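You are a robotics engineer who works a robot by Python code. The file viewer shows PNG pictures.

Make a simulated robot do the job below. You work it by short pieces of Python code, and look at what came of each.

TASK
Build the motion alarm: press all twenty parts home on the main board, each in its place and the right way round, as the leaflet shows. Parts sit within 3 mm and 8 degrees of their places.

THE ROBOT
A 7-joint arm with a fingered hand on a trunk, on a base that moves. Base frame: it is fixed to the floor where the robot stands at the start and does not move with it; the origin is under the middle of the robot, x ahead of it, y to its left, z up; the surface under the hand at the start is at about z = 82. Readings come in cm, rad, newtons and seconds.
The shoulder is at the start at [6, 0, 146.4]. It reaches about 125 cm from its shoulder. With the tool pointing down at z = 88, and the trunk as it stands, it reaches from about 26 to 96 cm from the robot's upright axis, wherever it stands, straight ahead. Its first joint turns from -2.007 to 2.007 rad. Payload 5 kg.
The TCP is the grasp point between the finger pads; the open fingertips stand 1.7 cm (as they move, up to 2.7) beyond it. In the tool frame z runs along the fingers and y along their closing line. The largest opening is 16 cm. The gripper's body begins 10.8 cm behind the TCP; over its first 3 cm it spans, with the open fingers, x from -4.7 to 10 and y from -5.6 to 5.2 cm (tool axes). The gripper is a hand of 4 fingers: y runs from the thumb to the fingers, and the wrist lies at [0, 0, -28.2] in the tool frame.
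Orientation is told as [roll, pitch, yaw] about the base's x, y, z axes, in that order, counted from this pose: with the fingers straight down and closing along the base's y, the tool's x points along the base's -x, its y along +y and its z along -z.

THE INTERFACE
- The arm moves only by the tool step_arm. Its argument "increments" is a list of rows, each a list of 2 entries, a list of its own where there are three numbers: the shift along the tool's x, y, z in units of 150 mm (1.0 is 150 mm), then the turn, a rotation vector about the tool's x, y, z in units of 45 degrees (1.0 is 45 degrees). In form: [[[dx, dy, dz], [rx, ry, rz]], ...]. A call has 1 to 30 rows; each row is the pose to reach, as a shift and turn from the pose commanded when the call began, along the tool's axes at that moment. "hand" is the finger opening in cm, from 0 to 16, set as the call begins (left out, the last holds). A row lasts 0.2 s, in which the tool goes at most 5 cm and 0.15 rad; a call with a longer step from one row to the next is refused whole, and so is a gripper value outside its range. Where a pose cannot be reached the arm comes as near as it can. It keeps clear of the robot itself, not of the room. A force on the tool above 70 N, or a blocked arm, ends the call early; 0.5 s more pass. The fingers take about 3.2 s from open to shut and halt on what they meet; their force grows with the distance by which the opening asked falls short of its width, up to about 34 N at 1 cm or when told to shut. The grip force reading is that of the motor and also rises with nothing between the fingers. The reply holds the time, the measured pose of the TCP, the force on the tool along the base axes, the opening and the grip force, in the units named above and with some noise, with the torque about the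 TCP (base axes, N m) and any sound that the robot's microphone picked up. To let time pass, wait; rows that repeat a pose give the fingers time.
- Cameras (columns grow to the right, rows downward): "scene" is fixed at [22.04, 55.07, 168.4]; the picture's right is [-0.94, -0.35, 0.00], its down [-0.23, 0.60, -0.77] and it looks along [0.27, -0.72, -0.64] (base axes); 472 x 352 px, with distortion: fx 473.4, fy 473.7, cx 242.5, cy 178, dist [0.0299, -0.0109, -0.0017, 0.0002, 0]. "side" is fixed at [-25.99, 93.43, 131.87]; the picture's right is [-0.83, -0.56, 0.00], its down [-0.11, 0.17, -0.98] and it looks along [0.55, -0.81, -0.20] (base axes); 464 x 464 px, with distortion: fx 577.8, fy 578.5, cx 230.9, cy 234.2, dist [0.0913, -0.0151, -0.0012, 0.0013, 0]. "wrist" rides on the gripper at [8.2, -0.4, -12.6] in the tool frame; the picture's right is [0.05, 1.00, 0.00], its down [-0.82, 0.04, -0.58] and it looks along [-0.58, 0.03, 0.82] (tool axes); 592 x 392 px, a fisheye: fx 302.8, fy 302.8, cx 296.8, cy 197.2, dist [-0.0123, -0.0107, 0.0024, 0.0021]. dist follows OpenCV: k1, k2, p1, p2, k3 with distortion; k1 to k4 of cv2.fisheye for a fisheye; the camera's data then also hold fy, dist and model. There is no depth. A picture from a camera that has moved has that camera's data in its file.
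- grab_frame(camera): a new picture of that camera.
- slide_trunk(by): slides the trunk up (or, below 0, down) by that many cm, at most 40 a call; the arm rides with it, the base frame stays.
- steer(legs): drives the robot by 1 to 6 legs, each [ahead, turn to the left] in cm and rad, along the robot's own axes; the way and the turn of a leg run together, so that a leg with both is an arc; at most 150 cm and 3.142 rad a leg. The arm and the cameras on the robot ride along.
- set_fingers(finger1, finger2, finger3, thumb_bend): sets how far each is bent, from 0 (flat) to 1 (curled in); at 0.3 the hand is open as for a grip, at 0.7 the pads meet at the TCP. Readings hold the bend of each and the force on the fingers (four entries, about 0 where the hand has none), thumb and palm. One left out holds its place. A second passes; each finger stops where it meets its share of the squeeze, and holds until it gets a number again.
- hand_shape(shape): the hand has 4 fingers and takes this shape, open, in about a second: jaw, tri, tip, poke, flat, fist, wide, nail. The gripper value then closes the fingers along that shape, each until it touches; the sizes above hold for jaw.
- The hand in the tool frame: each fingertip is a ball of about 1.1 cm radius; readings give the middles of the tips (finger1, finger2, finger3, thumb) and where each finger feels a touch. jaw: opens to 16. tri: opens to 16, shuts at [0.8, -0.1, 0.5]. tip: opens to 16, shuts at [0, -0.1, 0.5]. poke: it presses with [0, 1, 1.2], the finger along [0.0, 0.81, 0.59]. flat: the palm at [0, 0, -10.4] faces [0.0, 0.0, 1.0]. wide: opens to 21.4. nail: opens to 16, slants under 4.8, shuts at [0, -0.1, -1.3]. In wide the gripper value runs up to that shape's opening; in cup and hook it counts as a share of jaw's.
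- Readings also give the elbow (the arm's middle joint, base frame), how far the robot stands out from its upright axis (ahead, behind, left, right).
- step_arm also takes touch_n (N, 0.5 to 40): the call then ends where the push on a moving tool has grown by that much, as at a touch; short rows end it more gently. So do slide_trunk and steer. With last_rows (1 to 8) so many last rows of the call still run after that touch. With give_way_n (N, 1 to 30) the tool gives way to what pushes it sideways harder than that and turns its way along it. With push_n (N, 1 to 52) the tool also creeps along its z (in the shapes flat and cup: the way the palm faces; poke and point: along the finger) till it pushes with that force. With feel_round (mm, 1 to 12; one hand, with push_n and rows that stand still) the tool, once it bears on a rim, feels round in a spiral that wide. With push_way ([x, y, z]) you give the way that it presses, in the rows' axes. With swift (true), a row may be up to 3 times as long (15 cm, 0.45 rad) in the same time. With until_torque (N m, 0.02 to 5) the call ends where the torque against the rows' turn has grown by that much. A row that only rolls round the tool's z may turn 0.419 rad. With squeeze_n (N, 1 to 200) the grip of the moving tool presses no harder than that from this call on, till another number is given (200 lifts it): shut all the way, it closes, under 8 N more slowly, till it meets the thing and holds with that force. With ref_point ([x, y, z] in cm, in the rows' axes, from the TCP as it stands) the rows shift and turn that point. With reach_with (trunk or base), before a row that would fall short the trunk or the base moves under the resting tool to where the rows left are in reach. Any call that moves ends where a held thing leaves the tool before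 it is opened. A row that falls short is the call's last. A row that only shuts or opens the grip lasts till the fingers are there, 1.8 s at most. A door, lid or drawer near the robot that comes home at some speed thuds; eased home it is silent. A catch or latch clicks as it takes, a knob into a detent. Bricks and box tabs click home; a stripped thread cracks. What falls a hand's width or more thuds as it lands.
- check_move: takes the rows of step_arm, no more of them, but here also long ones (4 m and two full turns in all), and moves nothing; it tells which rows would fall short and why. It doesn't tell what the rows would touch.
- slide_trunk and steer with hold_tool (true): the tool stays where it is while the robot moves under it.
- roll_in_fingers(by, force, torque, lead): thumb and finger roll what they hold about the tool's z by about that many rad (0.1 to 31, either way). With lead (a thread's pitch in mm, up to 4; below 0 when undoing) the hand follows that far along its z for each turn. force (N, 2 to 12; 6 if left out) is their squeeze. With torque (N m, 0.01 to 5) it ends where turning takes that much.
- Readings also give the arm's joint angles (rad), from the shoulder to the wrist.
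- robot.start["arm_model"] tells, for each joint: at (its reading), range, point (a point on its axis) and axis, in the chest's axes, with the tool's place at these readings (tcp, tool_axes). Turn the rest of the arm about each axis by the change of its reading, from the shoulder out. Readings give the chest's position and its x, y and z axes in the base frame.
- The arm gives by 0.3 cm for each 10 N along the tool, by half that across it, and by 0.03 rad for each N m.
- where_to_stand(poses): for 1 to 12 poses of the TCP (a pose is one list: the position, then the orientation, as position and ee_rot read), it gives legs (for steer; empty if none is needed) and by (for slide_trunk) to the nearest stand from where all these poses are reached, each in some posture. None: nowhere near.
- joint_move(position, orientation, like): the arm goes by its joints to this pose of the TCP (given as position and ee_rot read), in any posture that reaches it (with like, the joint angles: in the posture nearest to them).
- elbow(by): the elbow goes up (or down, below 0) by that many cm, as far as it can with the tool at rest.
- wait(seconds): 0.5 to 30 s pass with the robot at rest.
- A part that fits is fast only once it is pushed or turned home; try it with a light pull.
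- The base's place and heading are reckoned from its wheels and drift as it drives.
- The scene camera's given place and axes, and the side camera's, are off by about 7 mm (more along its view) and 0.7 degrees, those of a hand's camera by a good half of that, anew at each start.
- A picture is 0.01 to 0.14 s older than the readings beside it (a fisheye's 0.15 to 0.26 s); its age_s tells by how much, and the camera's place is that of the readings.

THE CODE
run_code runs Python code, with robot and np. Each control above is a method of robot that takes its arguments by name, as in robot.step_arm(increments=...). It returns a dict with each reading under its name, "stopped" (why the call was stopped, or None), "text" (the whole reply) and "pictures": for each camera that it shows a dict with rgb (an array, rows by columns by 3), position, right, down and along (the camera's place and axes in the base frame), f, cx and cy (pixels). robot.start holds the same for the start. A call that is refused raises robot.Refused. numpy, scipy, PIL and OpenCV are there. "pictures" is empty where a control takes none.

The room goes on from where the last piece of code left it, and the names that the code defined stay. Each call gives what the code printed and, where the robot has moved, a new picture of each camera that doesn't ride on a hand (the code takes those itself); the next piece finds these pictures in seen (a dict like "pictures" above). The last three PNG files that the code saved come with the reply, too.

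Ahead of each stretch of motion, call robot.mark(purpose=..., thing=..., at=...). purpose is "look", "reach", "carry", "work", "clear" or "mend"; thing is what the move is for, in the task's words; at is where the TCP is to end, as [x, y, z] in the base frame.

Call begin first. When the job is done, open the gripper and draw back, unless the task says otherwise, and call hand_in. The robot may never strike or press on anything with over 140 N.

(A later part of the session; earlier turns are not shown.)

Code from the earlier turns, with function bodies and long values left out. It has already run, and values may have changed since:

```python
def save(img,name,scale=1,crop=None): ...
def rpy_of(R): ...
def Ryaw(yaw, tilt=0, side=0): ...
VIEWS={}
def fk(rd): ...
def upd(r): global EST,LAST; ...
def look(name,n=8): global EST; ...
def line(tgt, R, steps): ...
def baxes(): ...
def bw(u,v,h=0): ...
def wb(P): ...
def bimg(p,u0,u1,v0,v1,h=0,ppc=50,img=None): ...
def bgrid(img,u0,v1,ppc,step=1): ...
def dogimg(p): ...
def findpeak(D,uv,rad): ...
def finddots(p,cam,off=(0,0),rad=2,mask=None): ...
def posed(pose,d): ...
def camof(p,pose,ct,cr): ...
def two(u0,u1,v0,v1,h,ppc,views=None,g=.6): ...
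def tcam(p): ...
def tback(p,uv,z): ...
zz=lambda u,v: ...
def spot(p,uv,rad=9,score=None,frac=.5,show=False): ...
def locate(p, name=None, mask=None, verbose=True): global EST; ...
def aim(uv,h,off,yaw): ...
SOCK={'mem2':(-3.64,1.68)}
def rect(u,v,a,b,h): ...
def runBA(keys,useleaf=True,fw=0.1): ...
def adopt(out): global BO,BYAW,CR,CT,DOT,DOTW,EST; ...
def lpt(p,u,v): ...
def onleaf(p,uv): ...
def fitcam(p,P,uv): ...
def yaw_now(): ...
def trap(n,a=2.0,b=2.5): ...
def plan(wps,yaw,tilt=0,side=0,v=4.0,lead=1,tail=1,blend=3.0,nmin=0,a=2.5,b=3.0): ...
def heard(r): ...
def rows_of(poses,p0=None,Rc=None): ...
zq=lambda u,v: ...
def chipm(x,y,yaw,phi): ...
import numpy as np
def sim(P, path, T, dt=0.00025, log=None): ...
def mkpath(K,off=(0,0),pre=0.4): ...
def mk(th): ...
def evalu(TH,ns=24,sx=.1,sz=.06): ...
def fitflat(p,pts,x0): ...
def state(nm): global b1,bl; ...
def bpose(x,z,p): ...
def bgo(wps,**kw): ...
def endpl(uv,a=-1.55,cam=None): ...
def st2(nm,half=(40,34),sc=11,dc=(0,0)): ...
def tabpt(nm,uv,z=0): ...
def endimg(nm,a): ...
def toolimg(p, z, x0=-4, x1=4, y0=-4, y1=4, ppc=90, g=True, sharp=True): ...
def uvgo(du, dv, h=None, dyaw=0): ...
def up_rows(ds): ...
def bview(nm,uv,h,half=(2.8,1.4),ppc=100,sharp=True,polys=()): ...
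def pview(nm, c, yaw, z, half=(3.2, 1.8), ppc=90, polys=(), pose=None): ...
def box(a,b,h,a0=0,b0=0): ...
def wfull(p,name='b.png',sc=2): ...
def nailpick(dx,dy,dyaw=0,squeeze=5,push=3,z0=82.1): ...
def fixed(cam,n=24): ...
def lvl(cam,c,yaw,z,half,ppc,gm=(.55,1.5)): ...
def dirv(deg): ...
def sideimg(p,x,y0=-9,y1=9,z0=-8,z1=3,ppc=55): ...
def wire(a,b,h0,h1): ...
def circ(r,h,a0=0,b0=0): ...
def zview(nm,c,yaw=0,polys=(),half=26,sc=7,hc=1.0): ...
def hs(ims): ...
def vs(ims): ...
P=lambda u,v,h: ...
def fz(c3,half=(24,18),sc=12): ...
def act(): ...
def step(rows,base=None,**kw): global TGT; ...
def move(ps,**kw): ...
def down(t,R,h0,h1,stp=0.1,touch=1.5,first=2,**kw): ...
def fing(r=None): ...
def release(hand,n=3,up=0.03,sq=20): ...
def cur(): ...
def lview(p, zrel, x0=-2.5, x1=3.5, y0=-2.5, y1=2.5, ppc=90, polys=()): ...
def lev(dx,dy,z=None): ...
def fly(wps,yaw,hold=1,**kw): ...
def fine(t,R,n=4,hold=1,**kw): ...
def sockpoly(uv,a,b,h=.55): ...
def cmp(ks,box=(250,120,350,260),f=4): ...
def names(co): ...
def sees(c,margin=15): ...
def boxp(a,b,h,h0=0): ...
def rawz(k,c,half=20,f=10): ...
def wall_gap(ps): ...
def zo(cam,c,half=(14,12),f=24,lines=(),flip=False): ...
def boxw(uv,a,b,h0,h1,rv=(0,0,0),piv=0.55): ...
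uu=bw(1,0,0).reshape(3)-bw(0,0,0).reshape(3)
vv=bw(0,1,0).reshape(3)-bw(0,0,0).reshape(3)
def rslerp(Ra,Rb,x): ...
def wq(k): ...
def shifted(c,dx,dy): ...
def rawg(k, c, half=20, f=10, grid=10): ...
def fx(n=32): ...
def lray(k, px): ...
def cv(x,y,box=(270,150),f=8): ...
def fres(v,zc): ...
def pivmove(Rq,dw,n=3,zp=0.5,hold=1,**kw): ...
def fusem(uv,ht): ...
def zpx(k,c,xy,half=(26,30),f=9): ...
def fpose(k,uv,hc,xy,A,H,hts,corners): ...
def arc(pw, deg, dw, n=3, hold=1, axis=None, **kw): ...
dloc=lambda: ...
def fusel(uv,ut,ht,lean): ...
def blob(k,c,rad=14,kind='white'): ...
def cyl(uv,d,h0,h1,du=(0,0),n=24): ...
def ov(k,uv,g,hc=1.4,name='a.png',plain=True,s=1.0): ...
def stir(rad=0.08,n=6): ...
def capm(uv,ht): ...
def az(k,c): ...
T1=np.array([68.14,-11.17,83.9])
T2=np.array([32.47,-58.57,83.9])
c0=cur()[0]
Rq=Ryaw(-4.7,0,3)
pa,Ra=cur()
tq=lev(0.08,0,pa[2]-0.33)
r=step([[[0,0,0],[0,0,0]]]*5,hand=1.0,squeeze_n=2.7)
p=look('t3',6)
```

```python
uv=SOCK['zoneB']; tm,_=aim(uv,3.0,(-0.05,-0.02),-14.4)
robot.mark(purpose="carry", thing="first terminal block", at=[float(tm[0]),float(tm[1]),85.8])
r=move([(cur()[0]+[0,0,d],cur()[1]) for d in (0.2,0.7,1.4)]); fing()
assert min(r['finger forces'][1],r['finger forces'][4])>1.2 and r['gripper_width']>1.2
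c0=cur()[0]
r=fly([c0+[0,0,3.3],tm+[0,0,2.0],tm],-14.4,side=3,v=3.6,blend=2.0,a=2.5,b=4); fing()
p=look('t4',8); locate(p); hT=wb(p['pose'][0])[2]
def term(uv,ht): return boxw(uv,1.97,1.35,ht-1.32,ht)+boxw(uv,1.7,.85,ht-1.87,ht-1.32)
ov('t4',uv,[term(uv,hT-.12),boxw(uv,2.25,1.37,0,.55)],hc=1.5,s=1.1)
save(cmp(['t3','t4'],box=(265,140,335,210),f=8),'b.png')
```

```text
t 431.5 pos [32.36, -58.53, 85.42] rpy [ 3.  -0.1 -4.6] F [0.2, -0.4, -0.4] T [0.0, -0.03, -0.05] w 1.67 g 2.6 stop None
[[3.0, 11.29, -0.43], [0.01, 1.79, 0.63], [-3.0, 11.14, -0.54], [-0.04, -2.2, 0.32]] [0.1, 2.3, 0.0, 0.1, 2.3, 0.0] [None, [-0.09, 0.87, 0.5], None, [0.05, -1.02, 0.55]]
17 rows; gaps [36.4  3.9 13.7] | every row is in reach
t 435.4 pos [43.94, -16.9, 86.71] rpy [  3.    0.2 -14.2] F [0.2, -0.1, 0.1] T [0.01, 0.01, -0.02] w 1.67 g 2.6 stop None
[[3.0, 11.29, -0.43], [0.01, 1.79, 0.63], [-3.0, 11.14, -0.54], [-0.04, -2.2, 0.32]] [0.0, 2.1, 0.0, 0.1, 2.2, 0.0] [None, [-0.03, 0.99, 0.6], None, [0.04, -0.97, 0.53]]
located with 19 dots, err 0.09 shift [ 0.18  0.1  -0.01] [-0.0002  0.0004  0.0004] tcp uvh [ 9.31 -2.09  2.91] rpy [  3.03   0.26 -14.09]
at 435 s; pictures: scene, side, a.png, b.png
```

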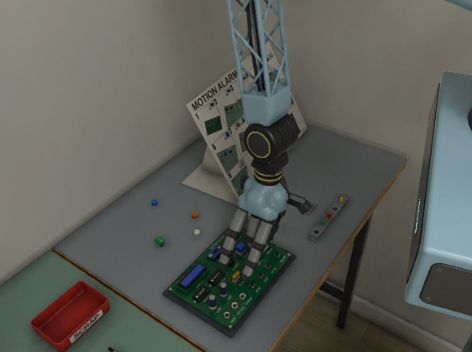

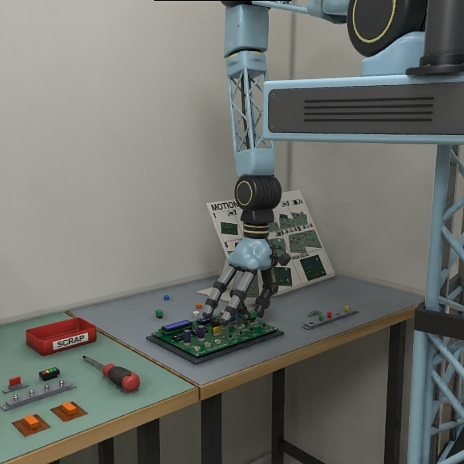

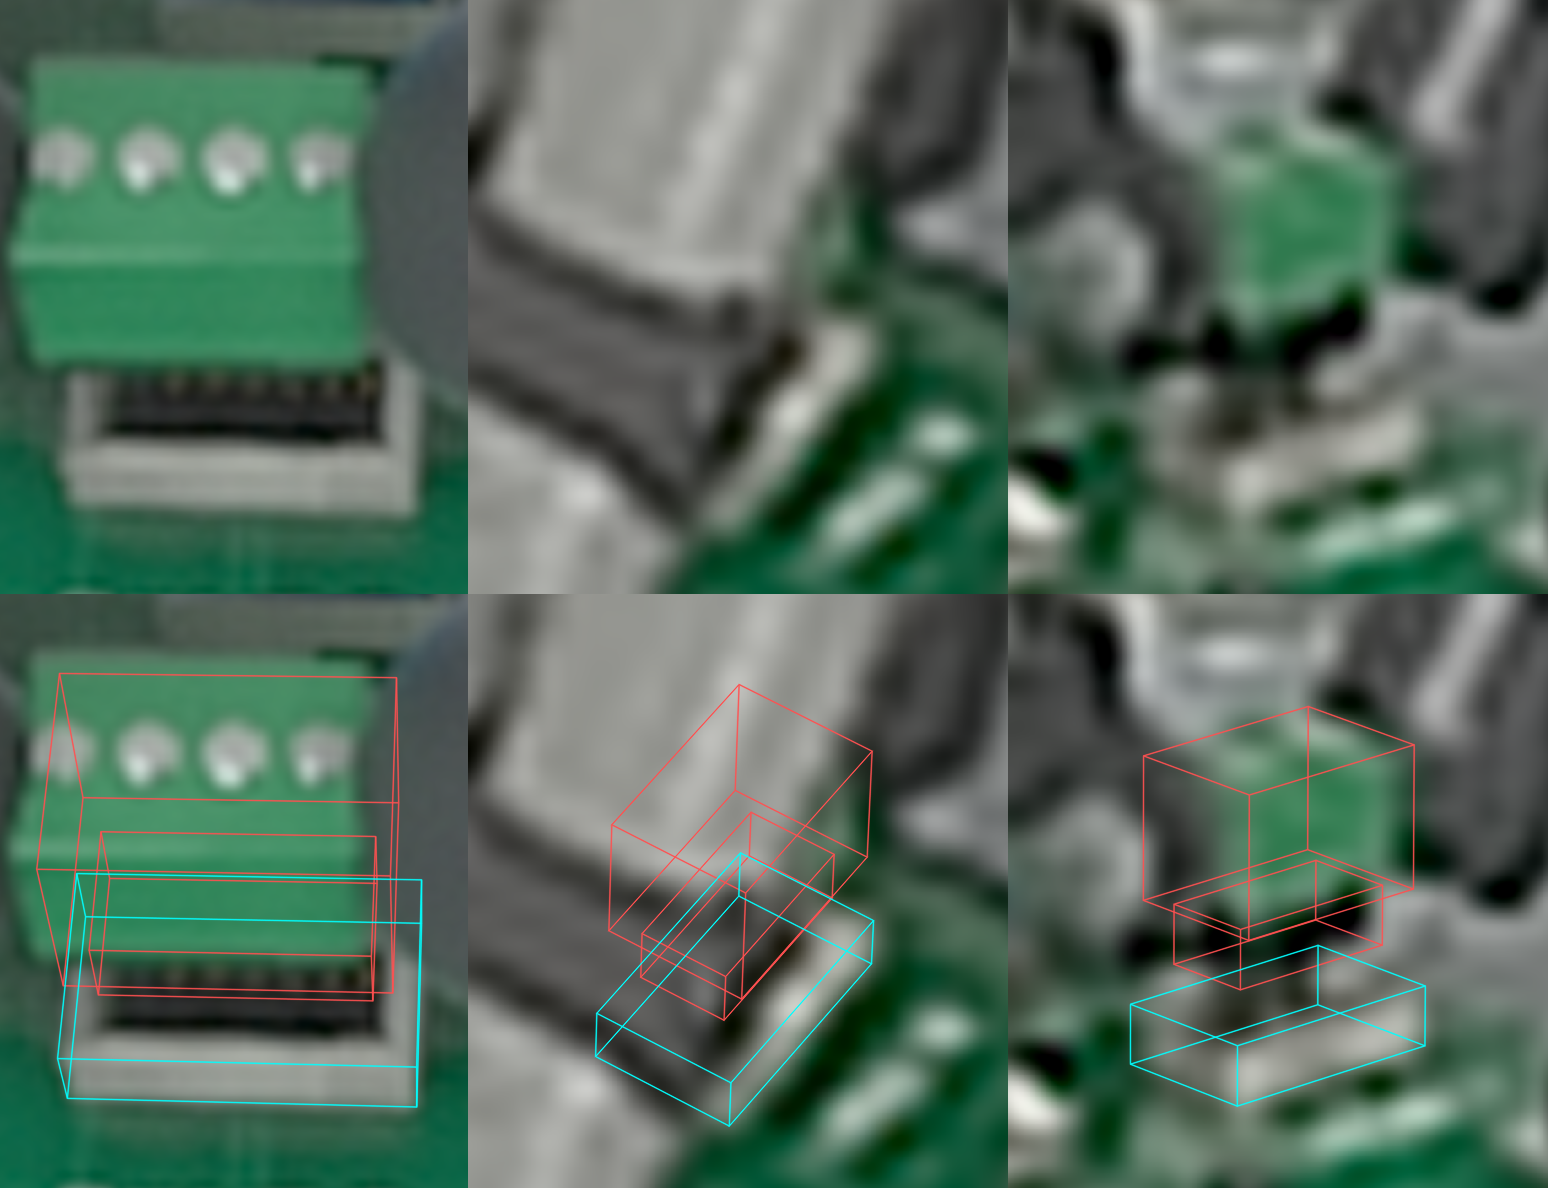

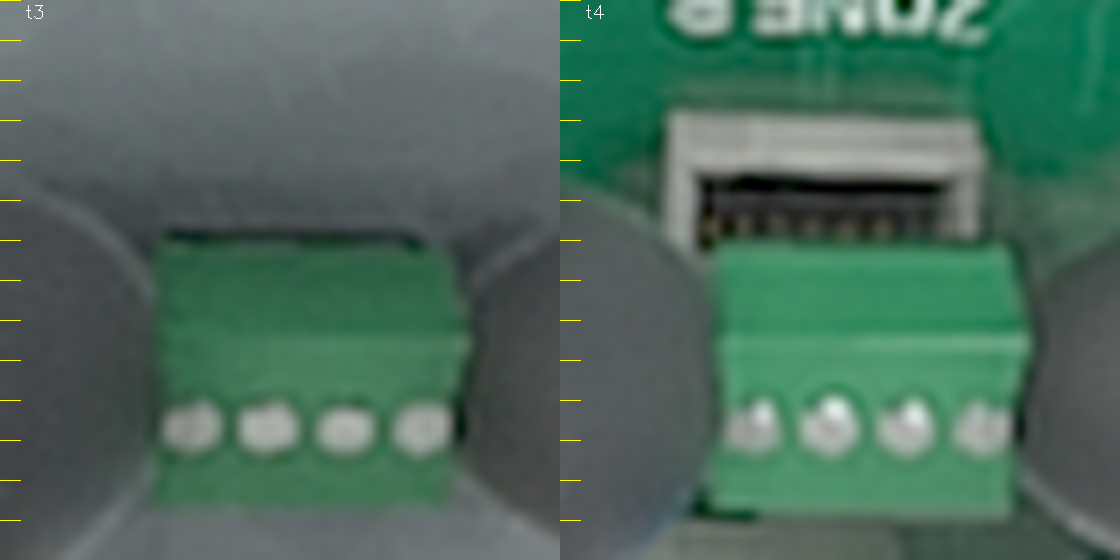

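```python
pa,Ra=cur(); tq=pa+0.15*uu-0.10*vv
robot.mark(purpose="work", thing="first terminal block", at=[float(x) for x in tq-[0,0,0.9]])
r=down(tq,Ra,pa[2]-0.15,pa[2]-1.15,stp=0.1,touch=2.0,first=2)
p=look('t5',8); locate(p); hT=wb(p['pose'][0])[2]
def term(uv,ht): return boxw(uv,1.97,1.35,ht-1.22,ht)+boxw(uv,1.7,.85,ht-1.87,ht-1.22)
ov('t5',uv,[term(uv,hT-.1),boxw(uv,2.25,1.37,0,.55)],hc=1.3,s=1.0)
```

```text
t 438.1 pos [43.91, -17.08, 85.62] rpy [  3.    0.2 -14.6] F [0.0, 0.3, 0.4] T [-0.02, -0.01, 0.01] w 1.72 g 2.7 stop None
[0.0, 2.2, 0.0, 0.1, 2.4, 0.0] [None, [-0.07, 0.97, 0.62], None, [-0.01, -1.06, 0.46]]
located with 17 dots, err 0.13 shift [0.07 0.08 0.08] [ 0.0005 -0.0006  0.001 ] tcp uvh [ 9.49 -2.16  1.94] rpy [  3.08   0.21 -14.57]
at 438 s; pictures: scene, side, a.png
```

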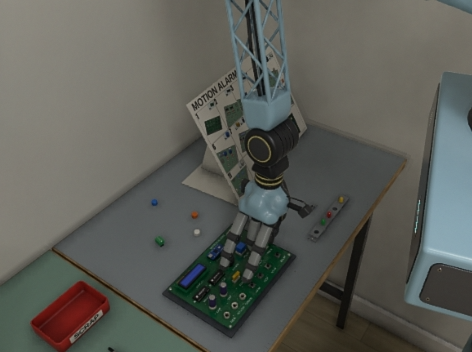

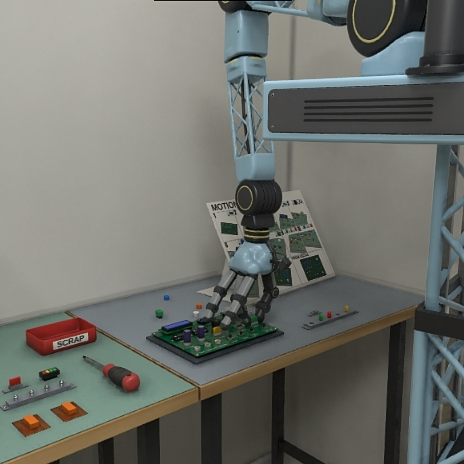

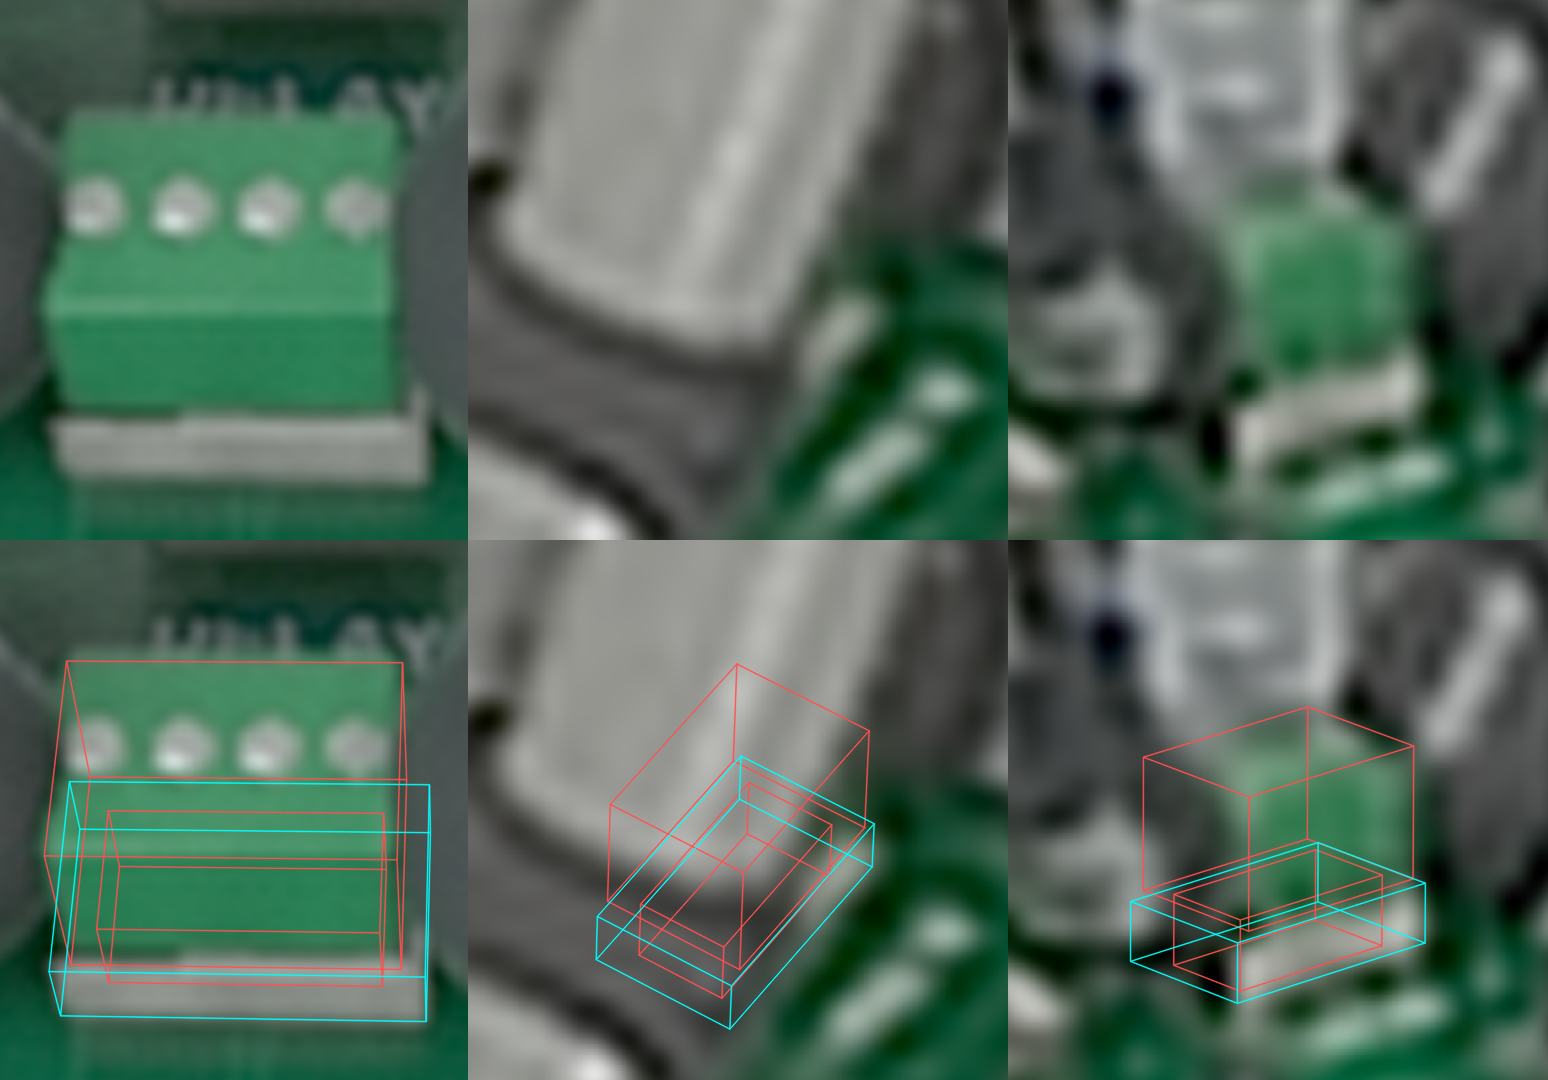

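```python
r=step([[[0,0,0],[0,0,0]]]*5,hand=0.9,squeeze_n=4.2,push_n=6); fing(); print(r['position'],r['ft_force'])
```

```text
[[3.0, 11.29, -0.43], [0.01, 1.79, 0.63], [-2.99, 10.41, -0.09], [0.04, -2.04, 0.43]] [0.0, 4.0, 0.0, 0.0, 8.9, 0.0] [None, [-0.02, 0.98, 0.65], None, [-0.13, -1.83, 1.26]]
[43.83, -17.15, 85.56] [-1.6, -0.6, 5.0]
at 440 s; pictures: scene, side
```

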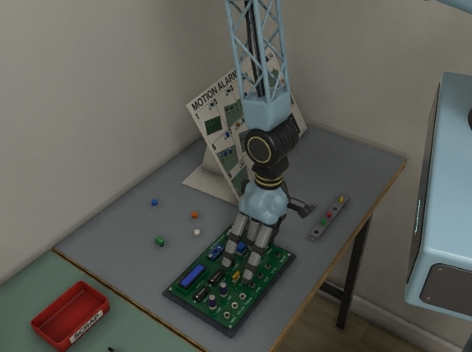

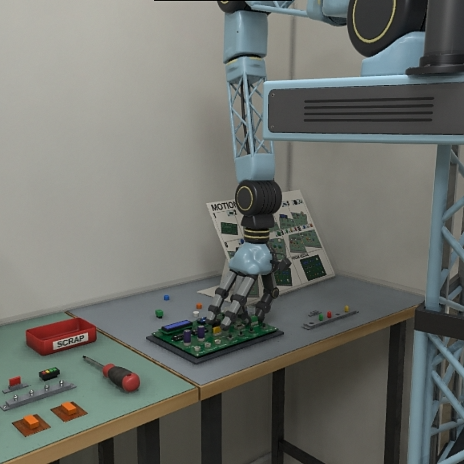

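```python
def toppress(hand,rise,dw=(0,0,0),depth=1.3,touch=9):
    pa,Ra=cur()
    r=move([(pa+[0,0,d],Ra) for d in (0.15,0.2,0.25)],hand=hand,squeeze_n=20); fing()
    assert max(r['finger forces'])<1.0
    r=move([(pa+[0,0,d*rise],Ra) for d in (0.25,0.6,0.9,1.0)])
    pb=pa+[0,0,rise]
    r=move([(pb+np.array(dw)*min(1,(i+1)/2)+[0,0,d],Ra) for i,d in enumerate([0,-0.03]+list(-np.arange(0.15,depth+.01,0.15)))],hand=0.1,touch_n=touch); fing()
    return r
r=toppress(2.7,2.3)
p=look('t6',6); locate(p); wfull(p,'b.png')
ov('t6',uv,[term(uv,1.85),boxw(uv,2.25,1.37,0,.55)],hc=1.3,s=1.0,plain=False)
```

```text
t 440.8 pos [43.91, -17.06, 85.6] rpy [  3.    0.2 -14.6] F [1.0, -0.9, 0.1] T [-0.01, -0.03, 0.0] w 2.57 g 0.1 stop None
[[3.02, 11.21, -0.44], [0.0, 2.31, 0.71], [-2.99, 10.41, -0.09], [0.04, -2.59, 0.36]] [0.0, 0.0, 0.1, 0.1, 0.0, 0.1] None
t 441.9 pos [43.81, -17.07, 87.9] rpy [  3.2   0.2 -14.4] F [0.5, 0.2, 0.1] T [-0.04, 0.0, -0.01] w 2.69 g 0.1 stop None
>>> heard: snap
t 444.3 pos [43.84, -17.22, 87.16] rpy [  2.6  -0.1 -14.5] F [1.2, 0.3, 1.2] T [0.03, -0.02, 0.0] w 0.0 g 20.0 stop stopped in row 9: the force on the tool changed by as much as was asked; the commanded pose now lies on the row's line, as far along as the tool got
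[[3.0, 10.32, 0.07], [0.02, 0.59, 0.62], [-3.0, 10.51, 0.02], [-0.01, -0.99, 0.44]] [0.0, 0.0, 0.0, 0.0, 0.0, 0.0] None
located with 19 dots, err 0.09 shift [ 0.15  0.11 -0.1 ] [-0.0003 -0.0008 -0.0007] tcp uvh [ 9.55 -2.16  3.39] rpy [  2.68  -0.14 -14.6 ]
at 444 s; pictures: scene, side, b.png, a.png
```

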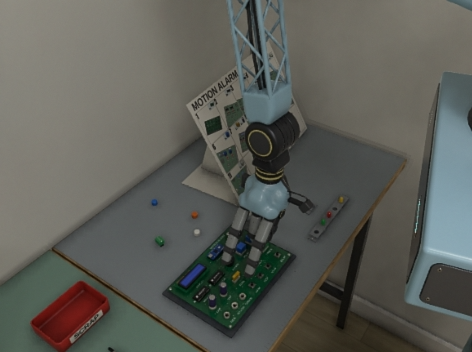

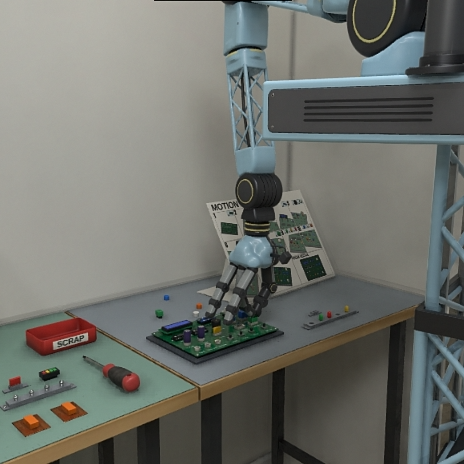

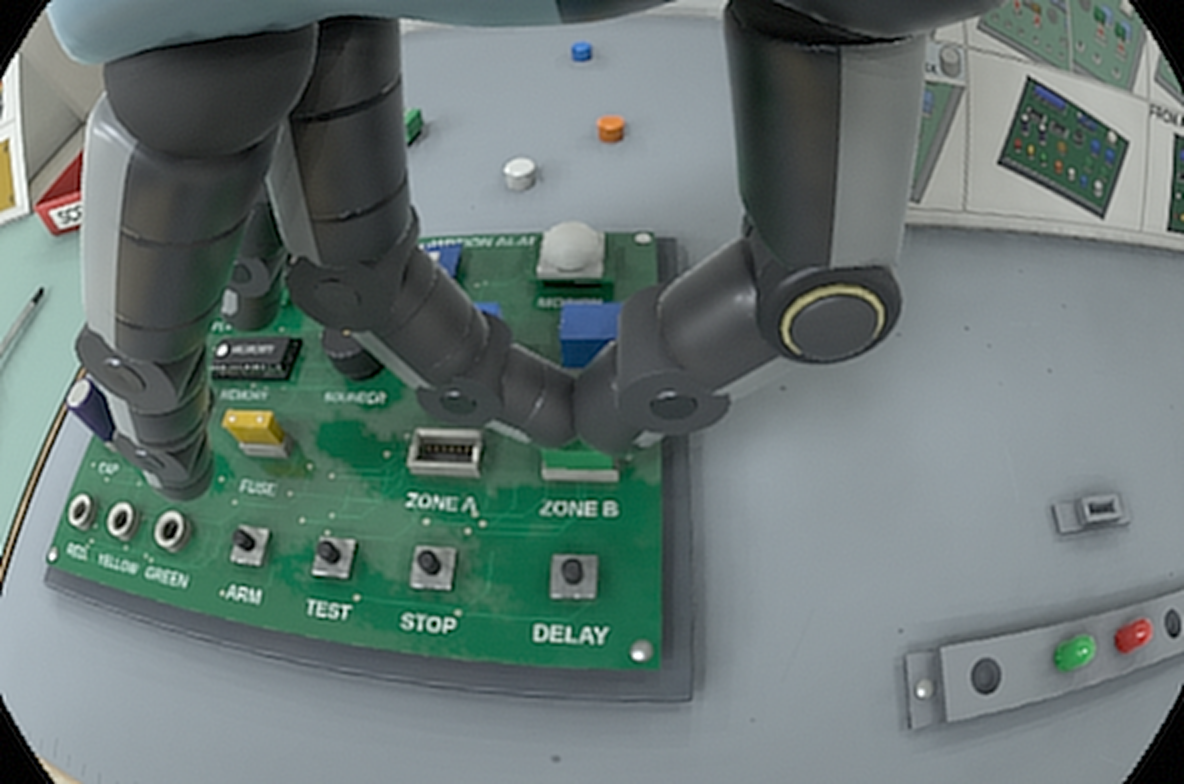

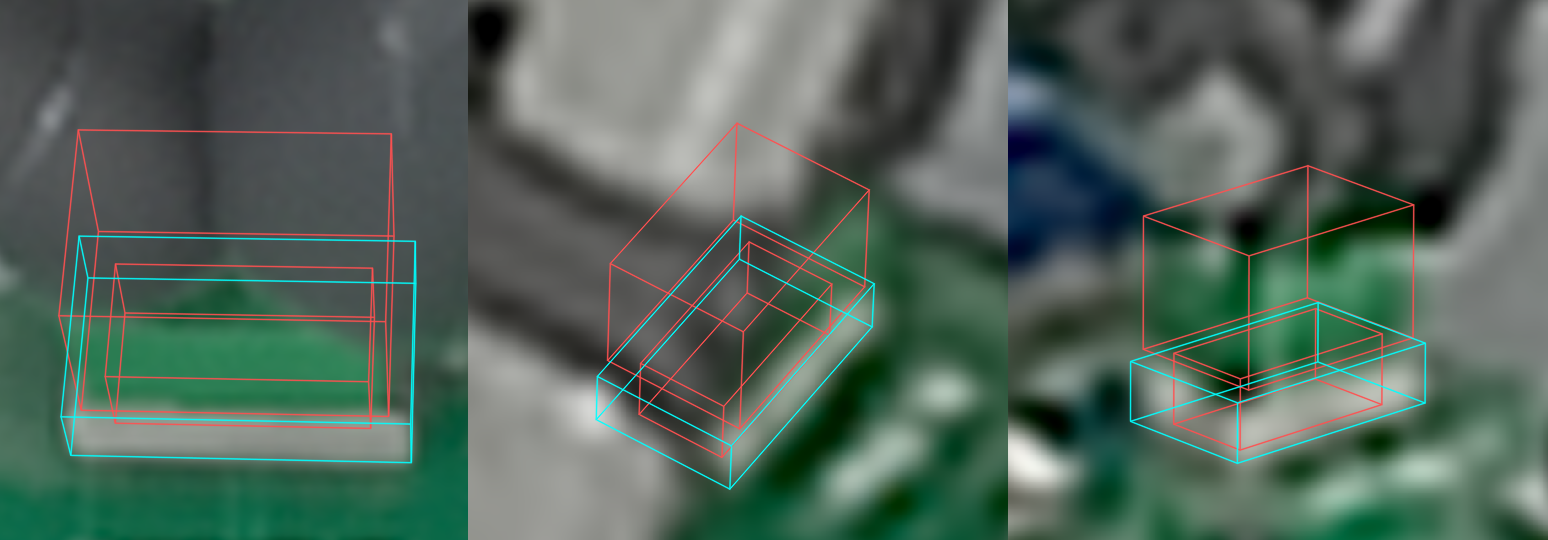

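```python
robot.mark(purpose="reach", thing="second terminal block", at=[68.14,-11.17,84.0])
c0=cur()[0]
r=fly([c0+[0,0,3.0],T1+[-1.8,-0.4,5.6],T1+[0,0,2.8]],-25.7,side=4.5,v=4.0,blend=2.0,hand=2.7); fing()
p=look('u1',8); wfull(p,'b.png')
save(lview(p,p['pose'][0][2]-83.85,-2.2,2.2,-2.5,2.5),'a.png')
print(p['pose'][0].round(2),np.degrees(rpy_of(p['pose'][1])).round(1))
```

```text
10 rows; gaps [13.9 47.  11.5] | every row is in reach
t 446.7 pos [67.74, -11.34, 86.46] rpy [  4.3   0.1 -25.4] F [0.4, 0.0, 0.4] T [-0.03, -0.02, 0.01] w 2.62 g 0.0 stop None
[[3.03, 12.23, -1.3], [0.08, 2.4, 0.68], [-3.08, 12.43, -1.45], [-0.03, -2.58, 0.45]] [0.1, 0.1, 0.1, 0.0, 0.0, 0.1] None
[ 67.86 -11.33  86.48] [  4.3   0.1 -25.4]
at 447 s; pictures: scene, side, b.png, a.png
```

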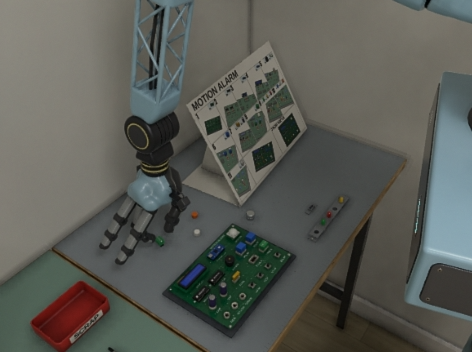

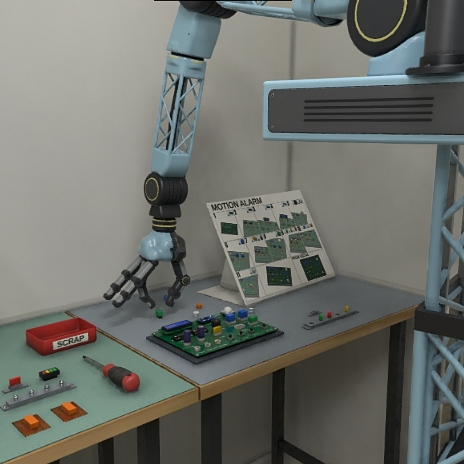

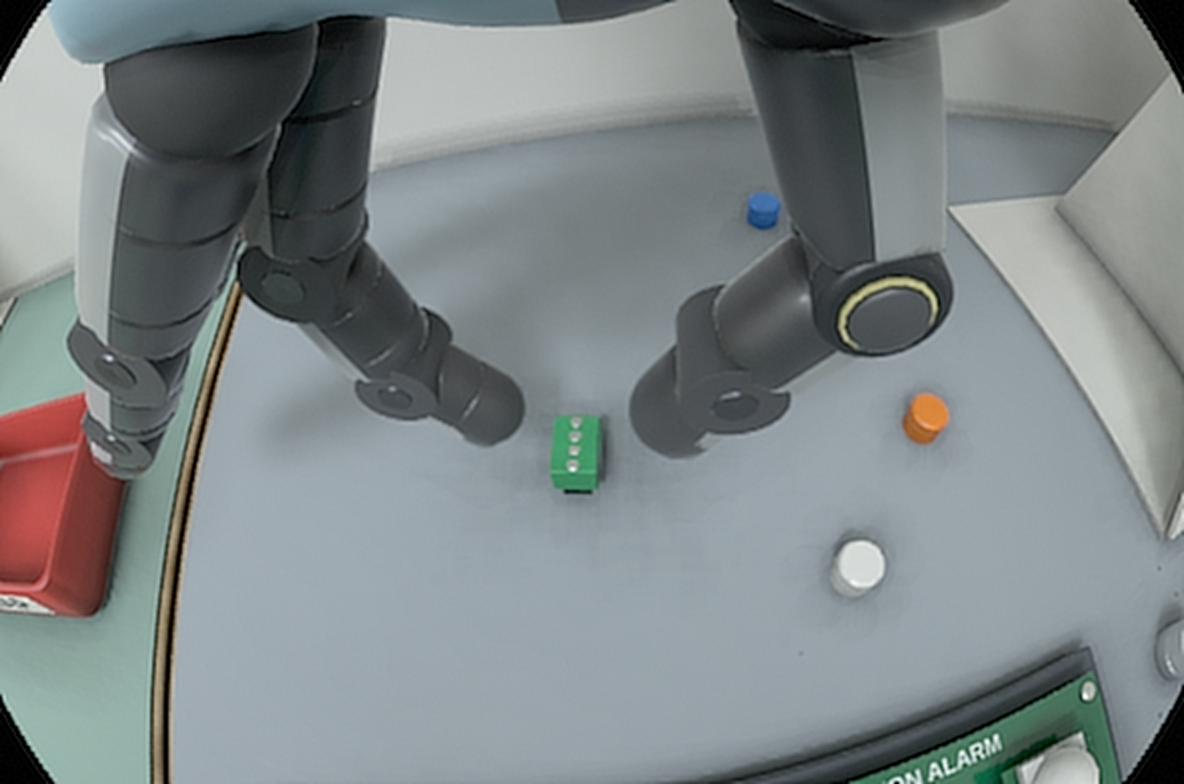

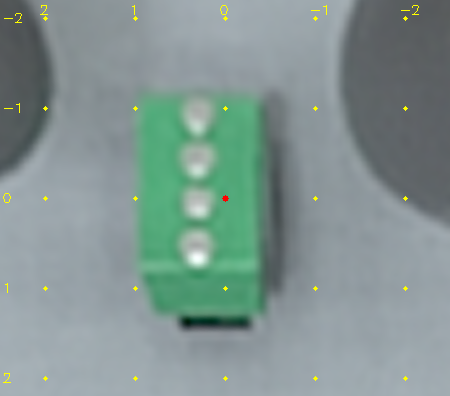

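```python
tq=lev(-0.15,0.25,84.3); Rq=Ryaw(-25.5,0,4.5)
r=down(tq,Rq,84.35,83.8,stp=0.11,touch=1.5,first=4)
r=step(up_rows([0.03]*6),hand=0.4,squeeze_n=2.7); fing()
p=look('u2',6)
save(lview(p,p['pose'][0][2]-83.85,-1.8,1.8,-2,2,ppc=130),'a.png'); print(p['pose'][0].round(2),r['ft_force'])
```

```text
t 449.1 pos [67.98, -11.25, 84.06] rpy [  4.4  -0.1 -25.4] F [-0.2, 0.5, 1.9] T [0.02, 0.01, 0.0] w 2.6 g 0.0 stop stopped in row 9: the force on the tool changed by as much as was asked; the commanded pose now lies on the row's line, as far along as the tool got
[0.0, 0.1, 0.0, 0.1, 0.8, 0.0] [None, None, None, [0.21, -2.78, 1.91]]
[[2.98, 11.24, -0.62], [0.02, 1.5, 0.59], [-2.98, 11.33, -0.65], [0.01, -1.85, 0.4]] [0.0, 2.2, 0.0, 0.1, 2.3, 0.1] [None, [-0.02, 0.5, 0.57], None, [0.0, -0.71, 0.5]]
[ 68.09 -11.21  84.13] [1.2, 0.0, -0.1]
at 451 s; pictures: scene, side, a.png
```

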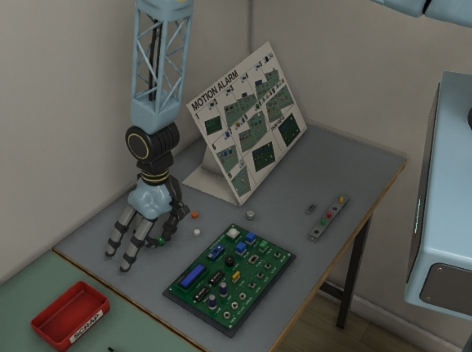

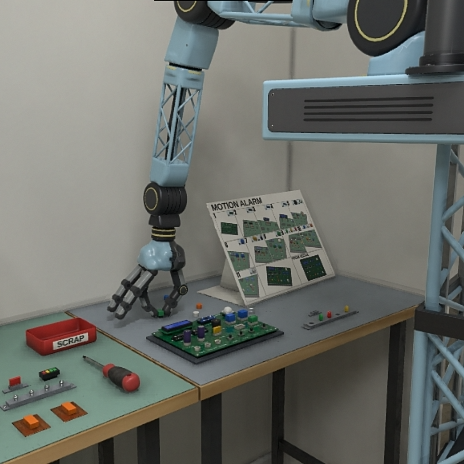

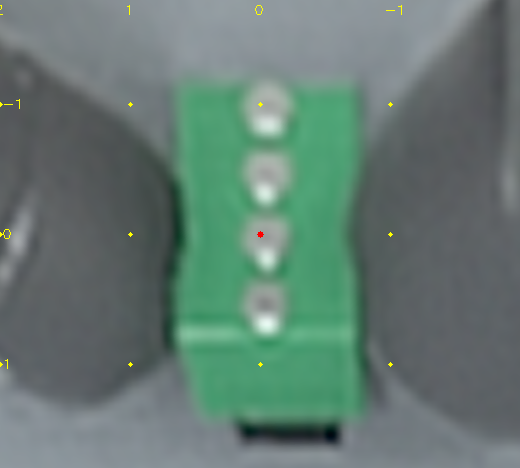

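```python
pa,Ra=cur(); tq=lev(-0.17,0,pa[2]-0.24)
r=move([(pa,Ra),(pa,Ra),(tq+[0,0,0.12],Ra),(tq,Ra),(tq,Ra)],hand=1.65,squeeze_n=20,touch_n=2.5); fing()
r=step([[[0,0,0],[0,0,0]]]*5,hand=0.4,squeeze_n=2.7); fing()
p=look('u3',6)
save(hs([lview(VIEWS[k],VIEWS[k]['pose'][0][2]-83.82,-1.8,1.8,-2,2,ppc=130) for k in('u2','u3')]),'a.png'); print(p['pose'][0].round(2),r['ft_force'])
```

```text
t 453.0 pos [68.28, -11.33, 84.09] rpy [  4.4  -0.1 -25.4] F [-0.4, -0.1, 0.2] T [-0.01, 0.02, -0.03] w 1.64 g 0.1 stop stopped in row 5: the force on the tool changed by as much as was asked; the commanded pose now lies on the row's line, as far along as the tool got
[[2.96, 12.47, -1.37], [0.03, 1.89, 0.7], [-2.99, 12.42, -1.5], [0.03, -2.1, 0.3]] [0.0, 0.1, 0.0, 0.0, 0.3, 0.1] [None, None, None, [0.27, -2.37, 1.86]]
[[2.97, 11.28, -0.51], [-0.07, 1.59, 0.61], [-3.08, 11.22, -0.51], [-0.02, -1.88, 0.38]] [0.1, 3.2, 0.0, 0.0, 4.4, 0.1] [None, [-0.02, 0.65, 0.58], None, [0.05, -1.12, 0.86]]
[ 68.33 -11.29  84.1 ] [-0.4, -0.2, 1.3]
at 455 s; pictures: scene, side, a.png
```

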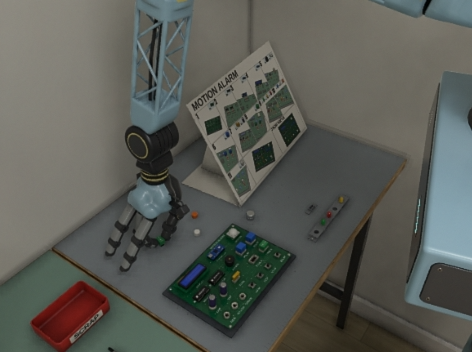

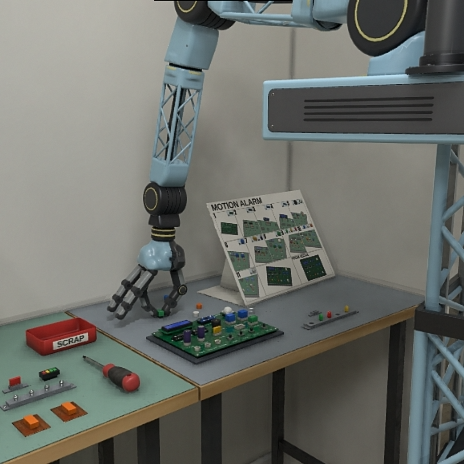

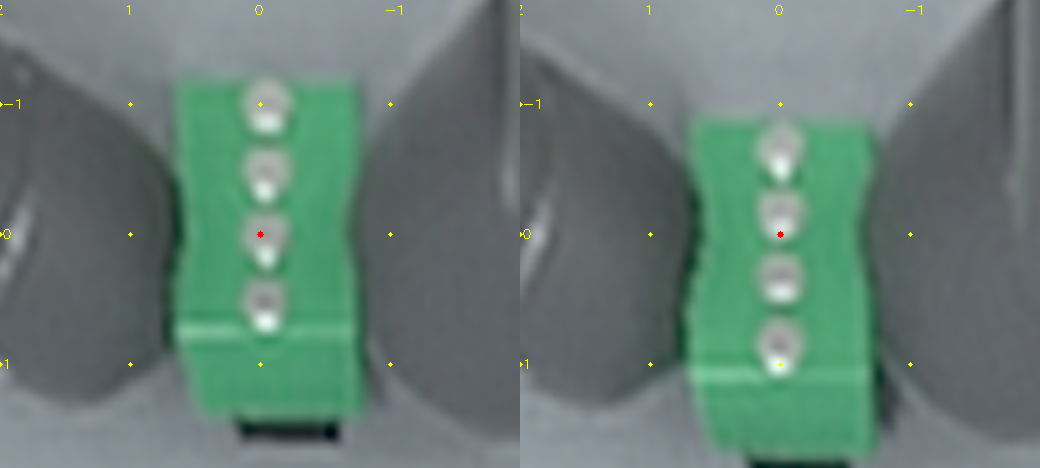

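```python
uv=SOCK['zoneA']; tm,_=aim(uv,3.15,(0.1,0.0),-104.4)
robot.mark(purpose="carry", thing="second terminal block", at=[float(tm[0]),float(tm[1]),85.9])
r=move([(cur()[0]+[0,0,d],cur()[1]) for d in (0.2,0.4,0.45)]); fing()
p=look('u4',3); r=upd(robot.wait(seconds=1.5)); fing(); p=look('u5',3)
save(cmp(['u3','u4','u5'],box=(270,135,330,215),f=8),'a.png')
```

```text
t 455.5 pos [68.36, -11.22, 84.43] rpy [  4.4   0.  -25.4] F [0.0, 0.6, 0.4] T [-0.02, -0.01, 0.0] w 0.98 g 2.9 stop None
[[2.95, 11.19, -0.54], [-0.07, 1.59, 0.61], [-3.08, 11.22, -0.51], [-0.02, -1.88, 0.38]] [0.1, 3.2, 0.0, 0.0, 3.2, 0.0] [None, [-0.01, 0.69, 0.58], None, [0.02, -0.76, 0.51]]
[[2.95, 11.19, -0.54], [-0.07, 1.59, 0.61], [-3.08, 11.22, -0.51], [-0.02, -1.88, 0.38]] [0.0, 3.1, 0.1, 0.1, 3.2, 0.0] [None, [0.01, 0.61, 0.53], None, [-0.01, -0.74, 0.49]]
at 457 s; pictures: scene, side, a.png
```

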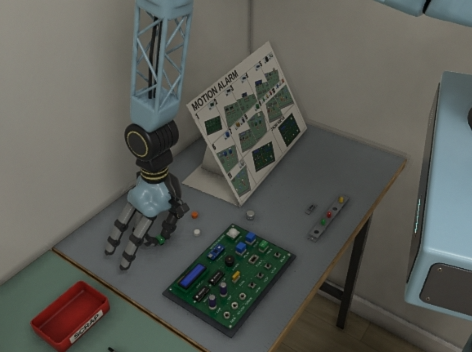

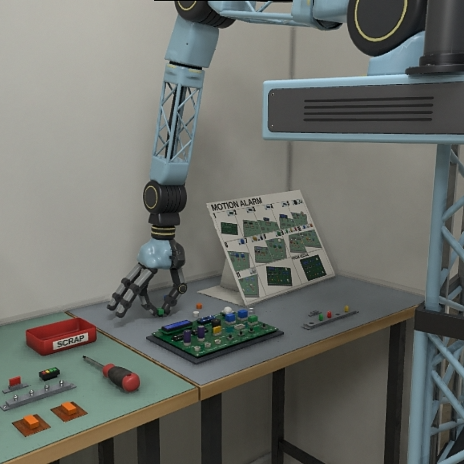

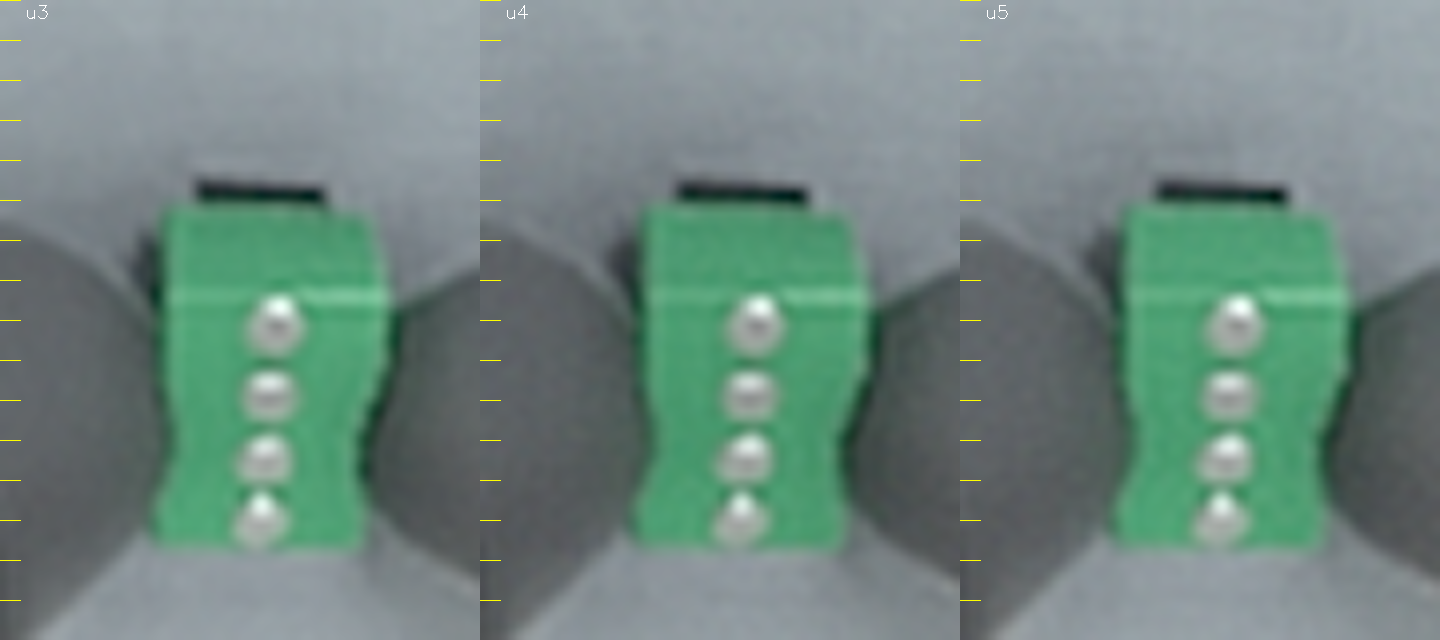

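```python
c0=cur()[0]; KOFF=np.array([-0.05,-0.1,0.0])
r=fly([c0+[0,0,4.6],tm+KOFF+[0,0,2.3],tm+KOFF],-104.4,side=4.4,v=3.2,blend=2.0,a=3,b=4,lead=2,tail=2); fing()
p=look('u6',8); locate(p); hT=wb(p['pose'][0])[2]
ov('u6',uv,[term(uv,hT-.2),boxw(uv,2.25,1.37,0,.55)],hc=1.6,s=1.2)
save(cmp(['u5','u6'],box=(270,135,330,215),f=8),'b.png')
```

```text
15 rows; gaps [13.4 52.3 11.1] | every row is in reach
t 460.4 pos [44.95, -13.15, 86.85] rpy [ 4.400e+00 -1.000e-01 -1.042e+02] F [-0.6, -0.4, 0.6] T [0.01, -0.03, 0.0] w 0.97 g 2.6 stop None
[[2.95, 11.19, -0.54], [-0.07, 1.59, 0.61], [-3.08, 11.22, -0.51], [0.01, -1.82, 0.39]] [0.0, 3.1, 0.1, 0.0, 3.2, 0.0] [None, [0.01, 0.63, 0.59], None, [-0.01, -0.85, 0.5]]
located with 22 dots, err 0.08 shift [0.09 0.01 0.09] [-0.0001 -0.0001  0.0004] tcp uvh [ 5.54 -2.18  3.3 ] rpy [ 4.4200e+00 -1.0000e-01 -1.0422e+02]
at 460 s; pictures: scene, side, a.png, b.png
```

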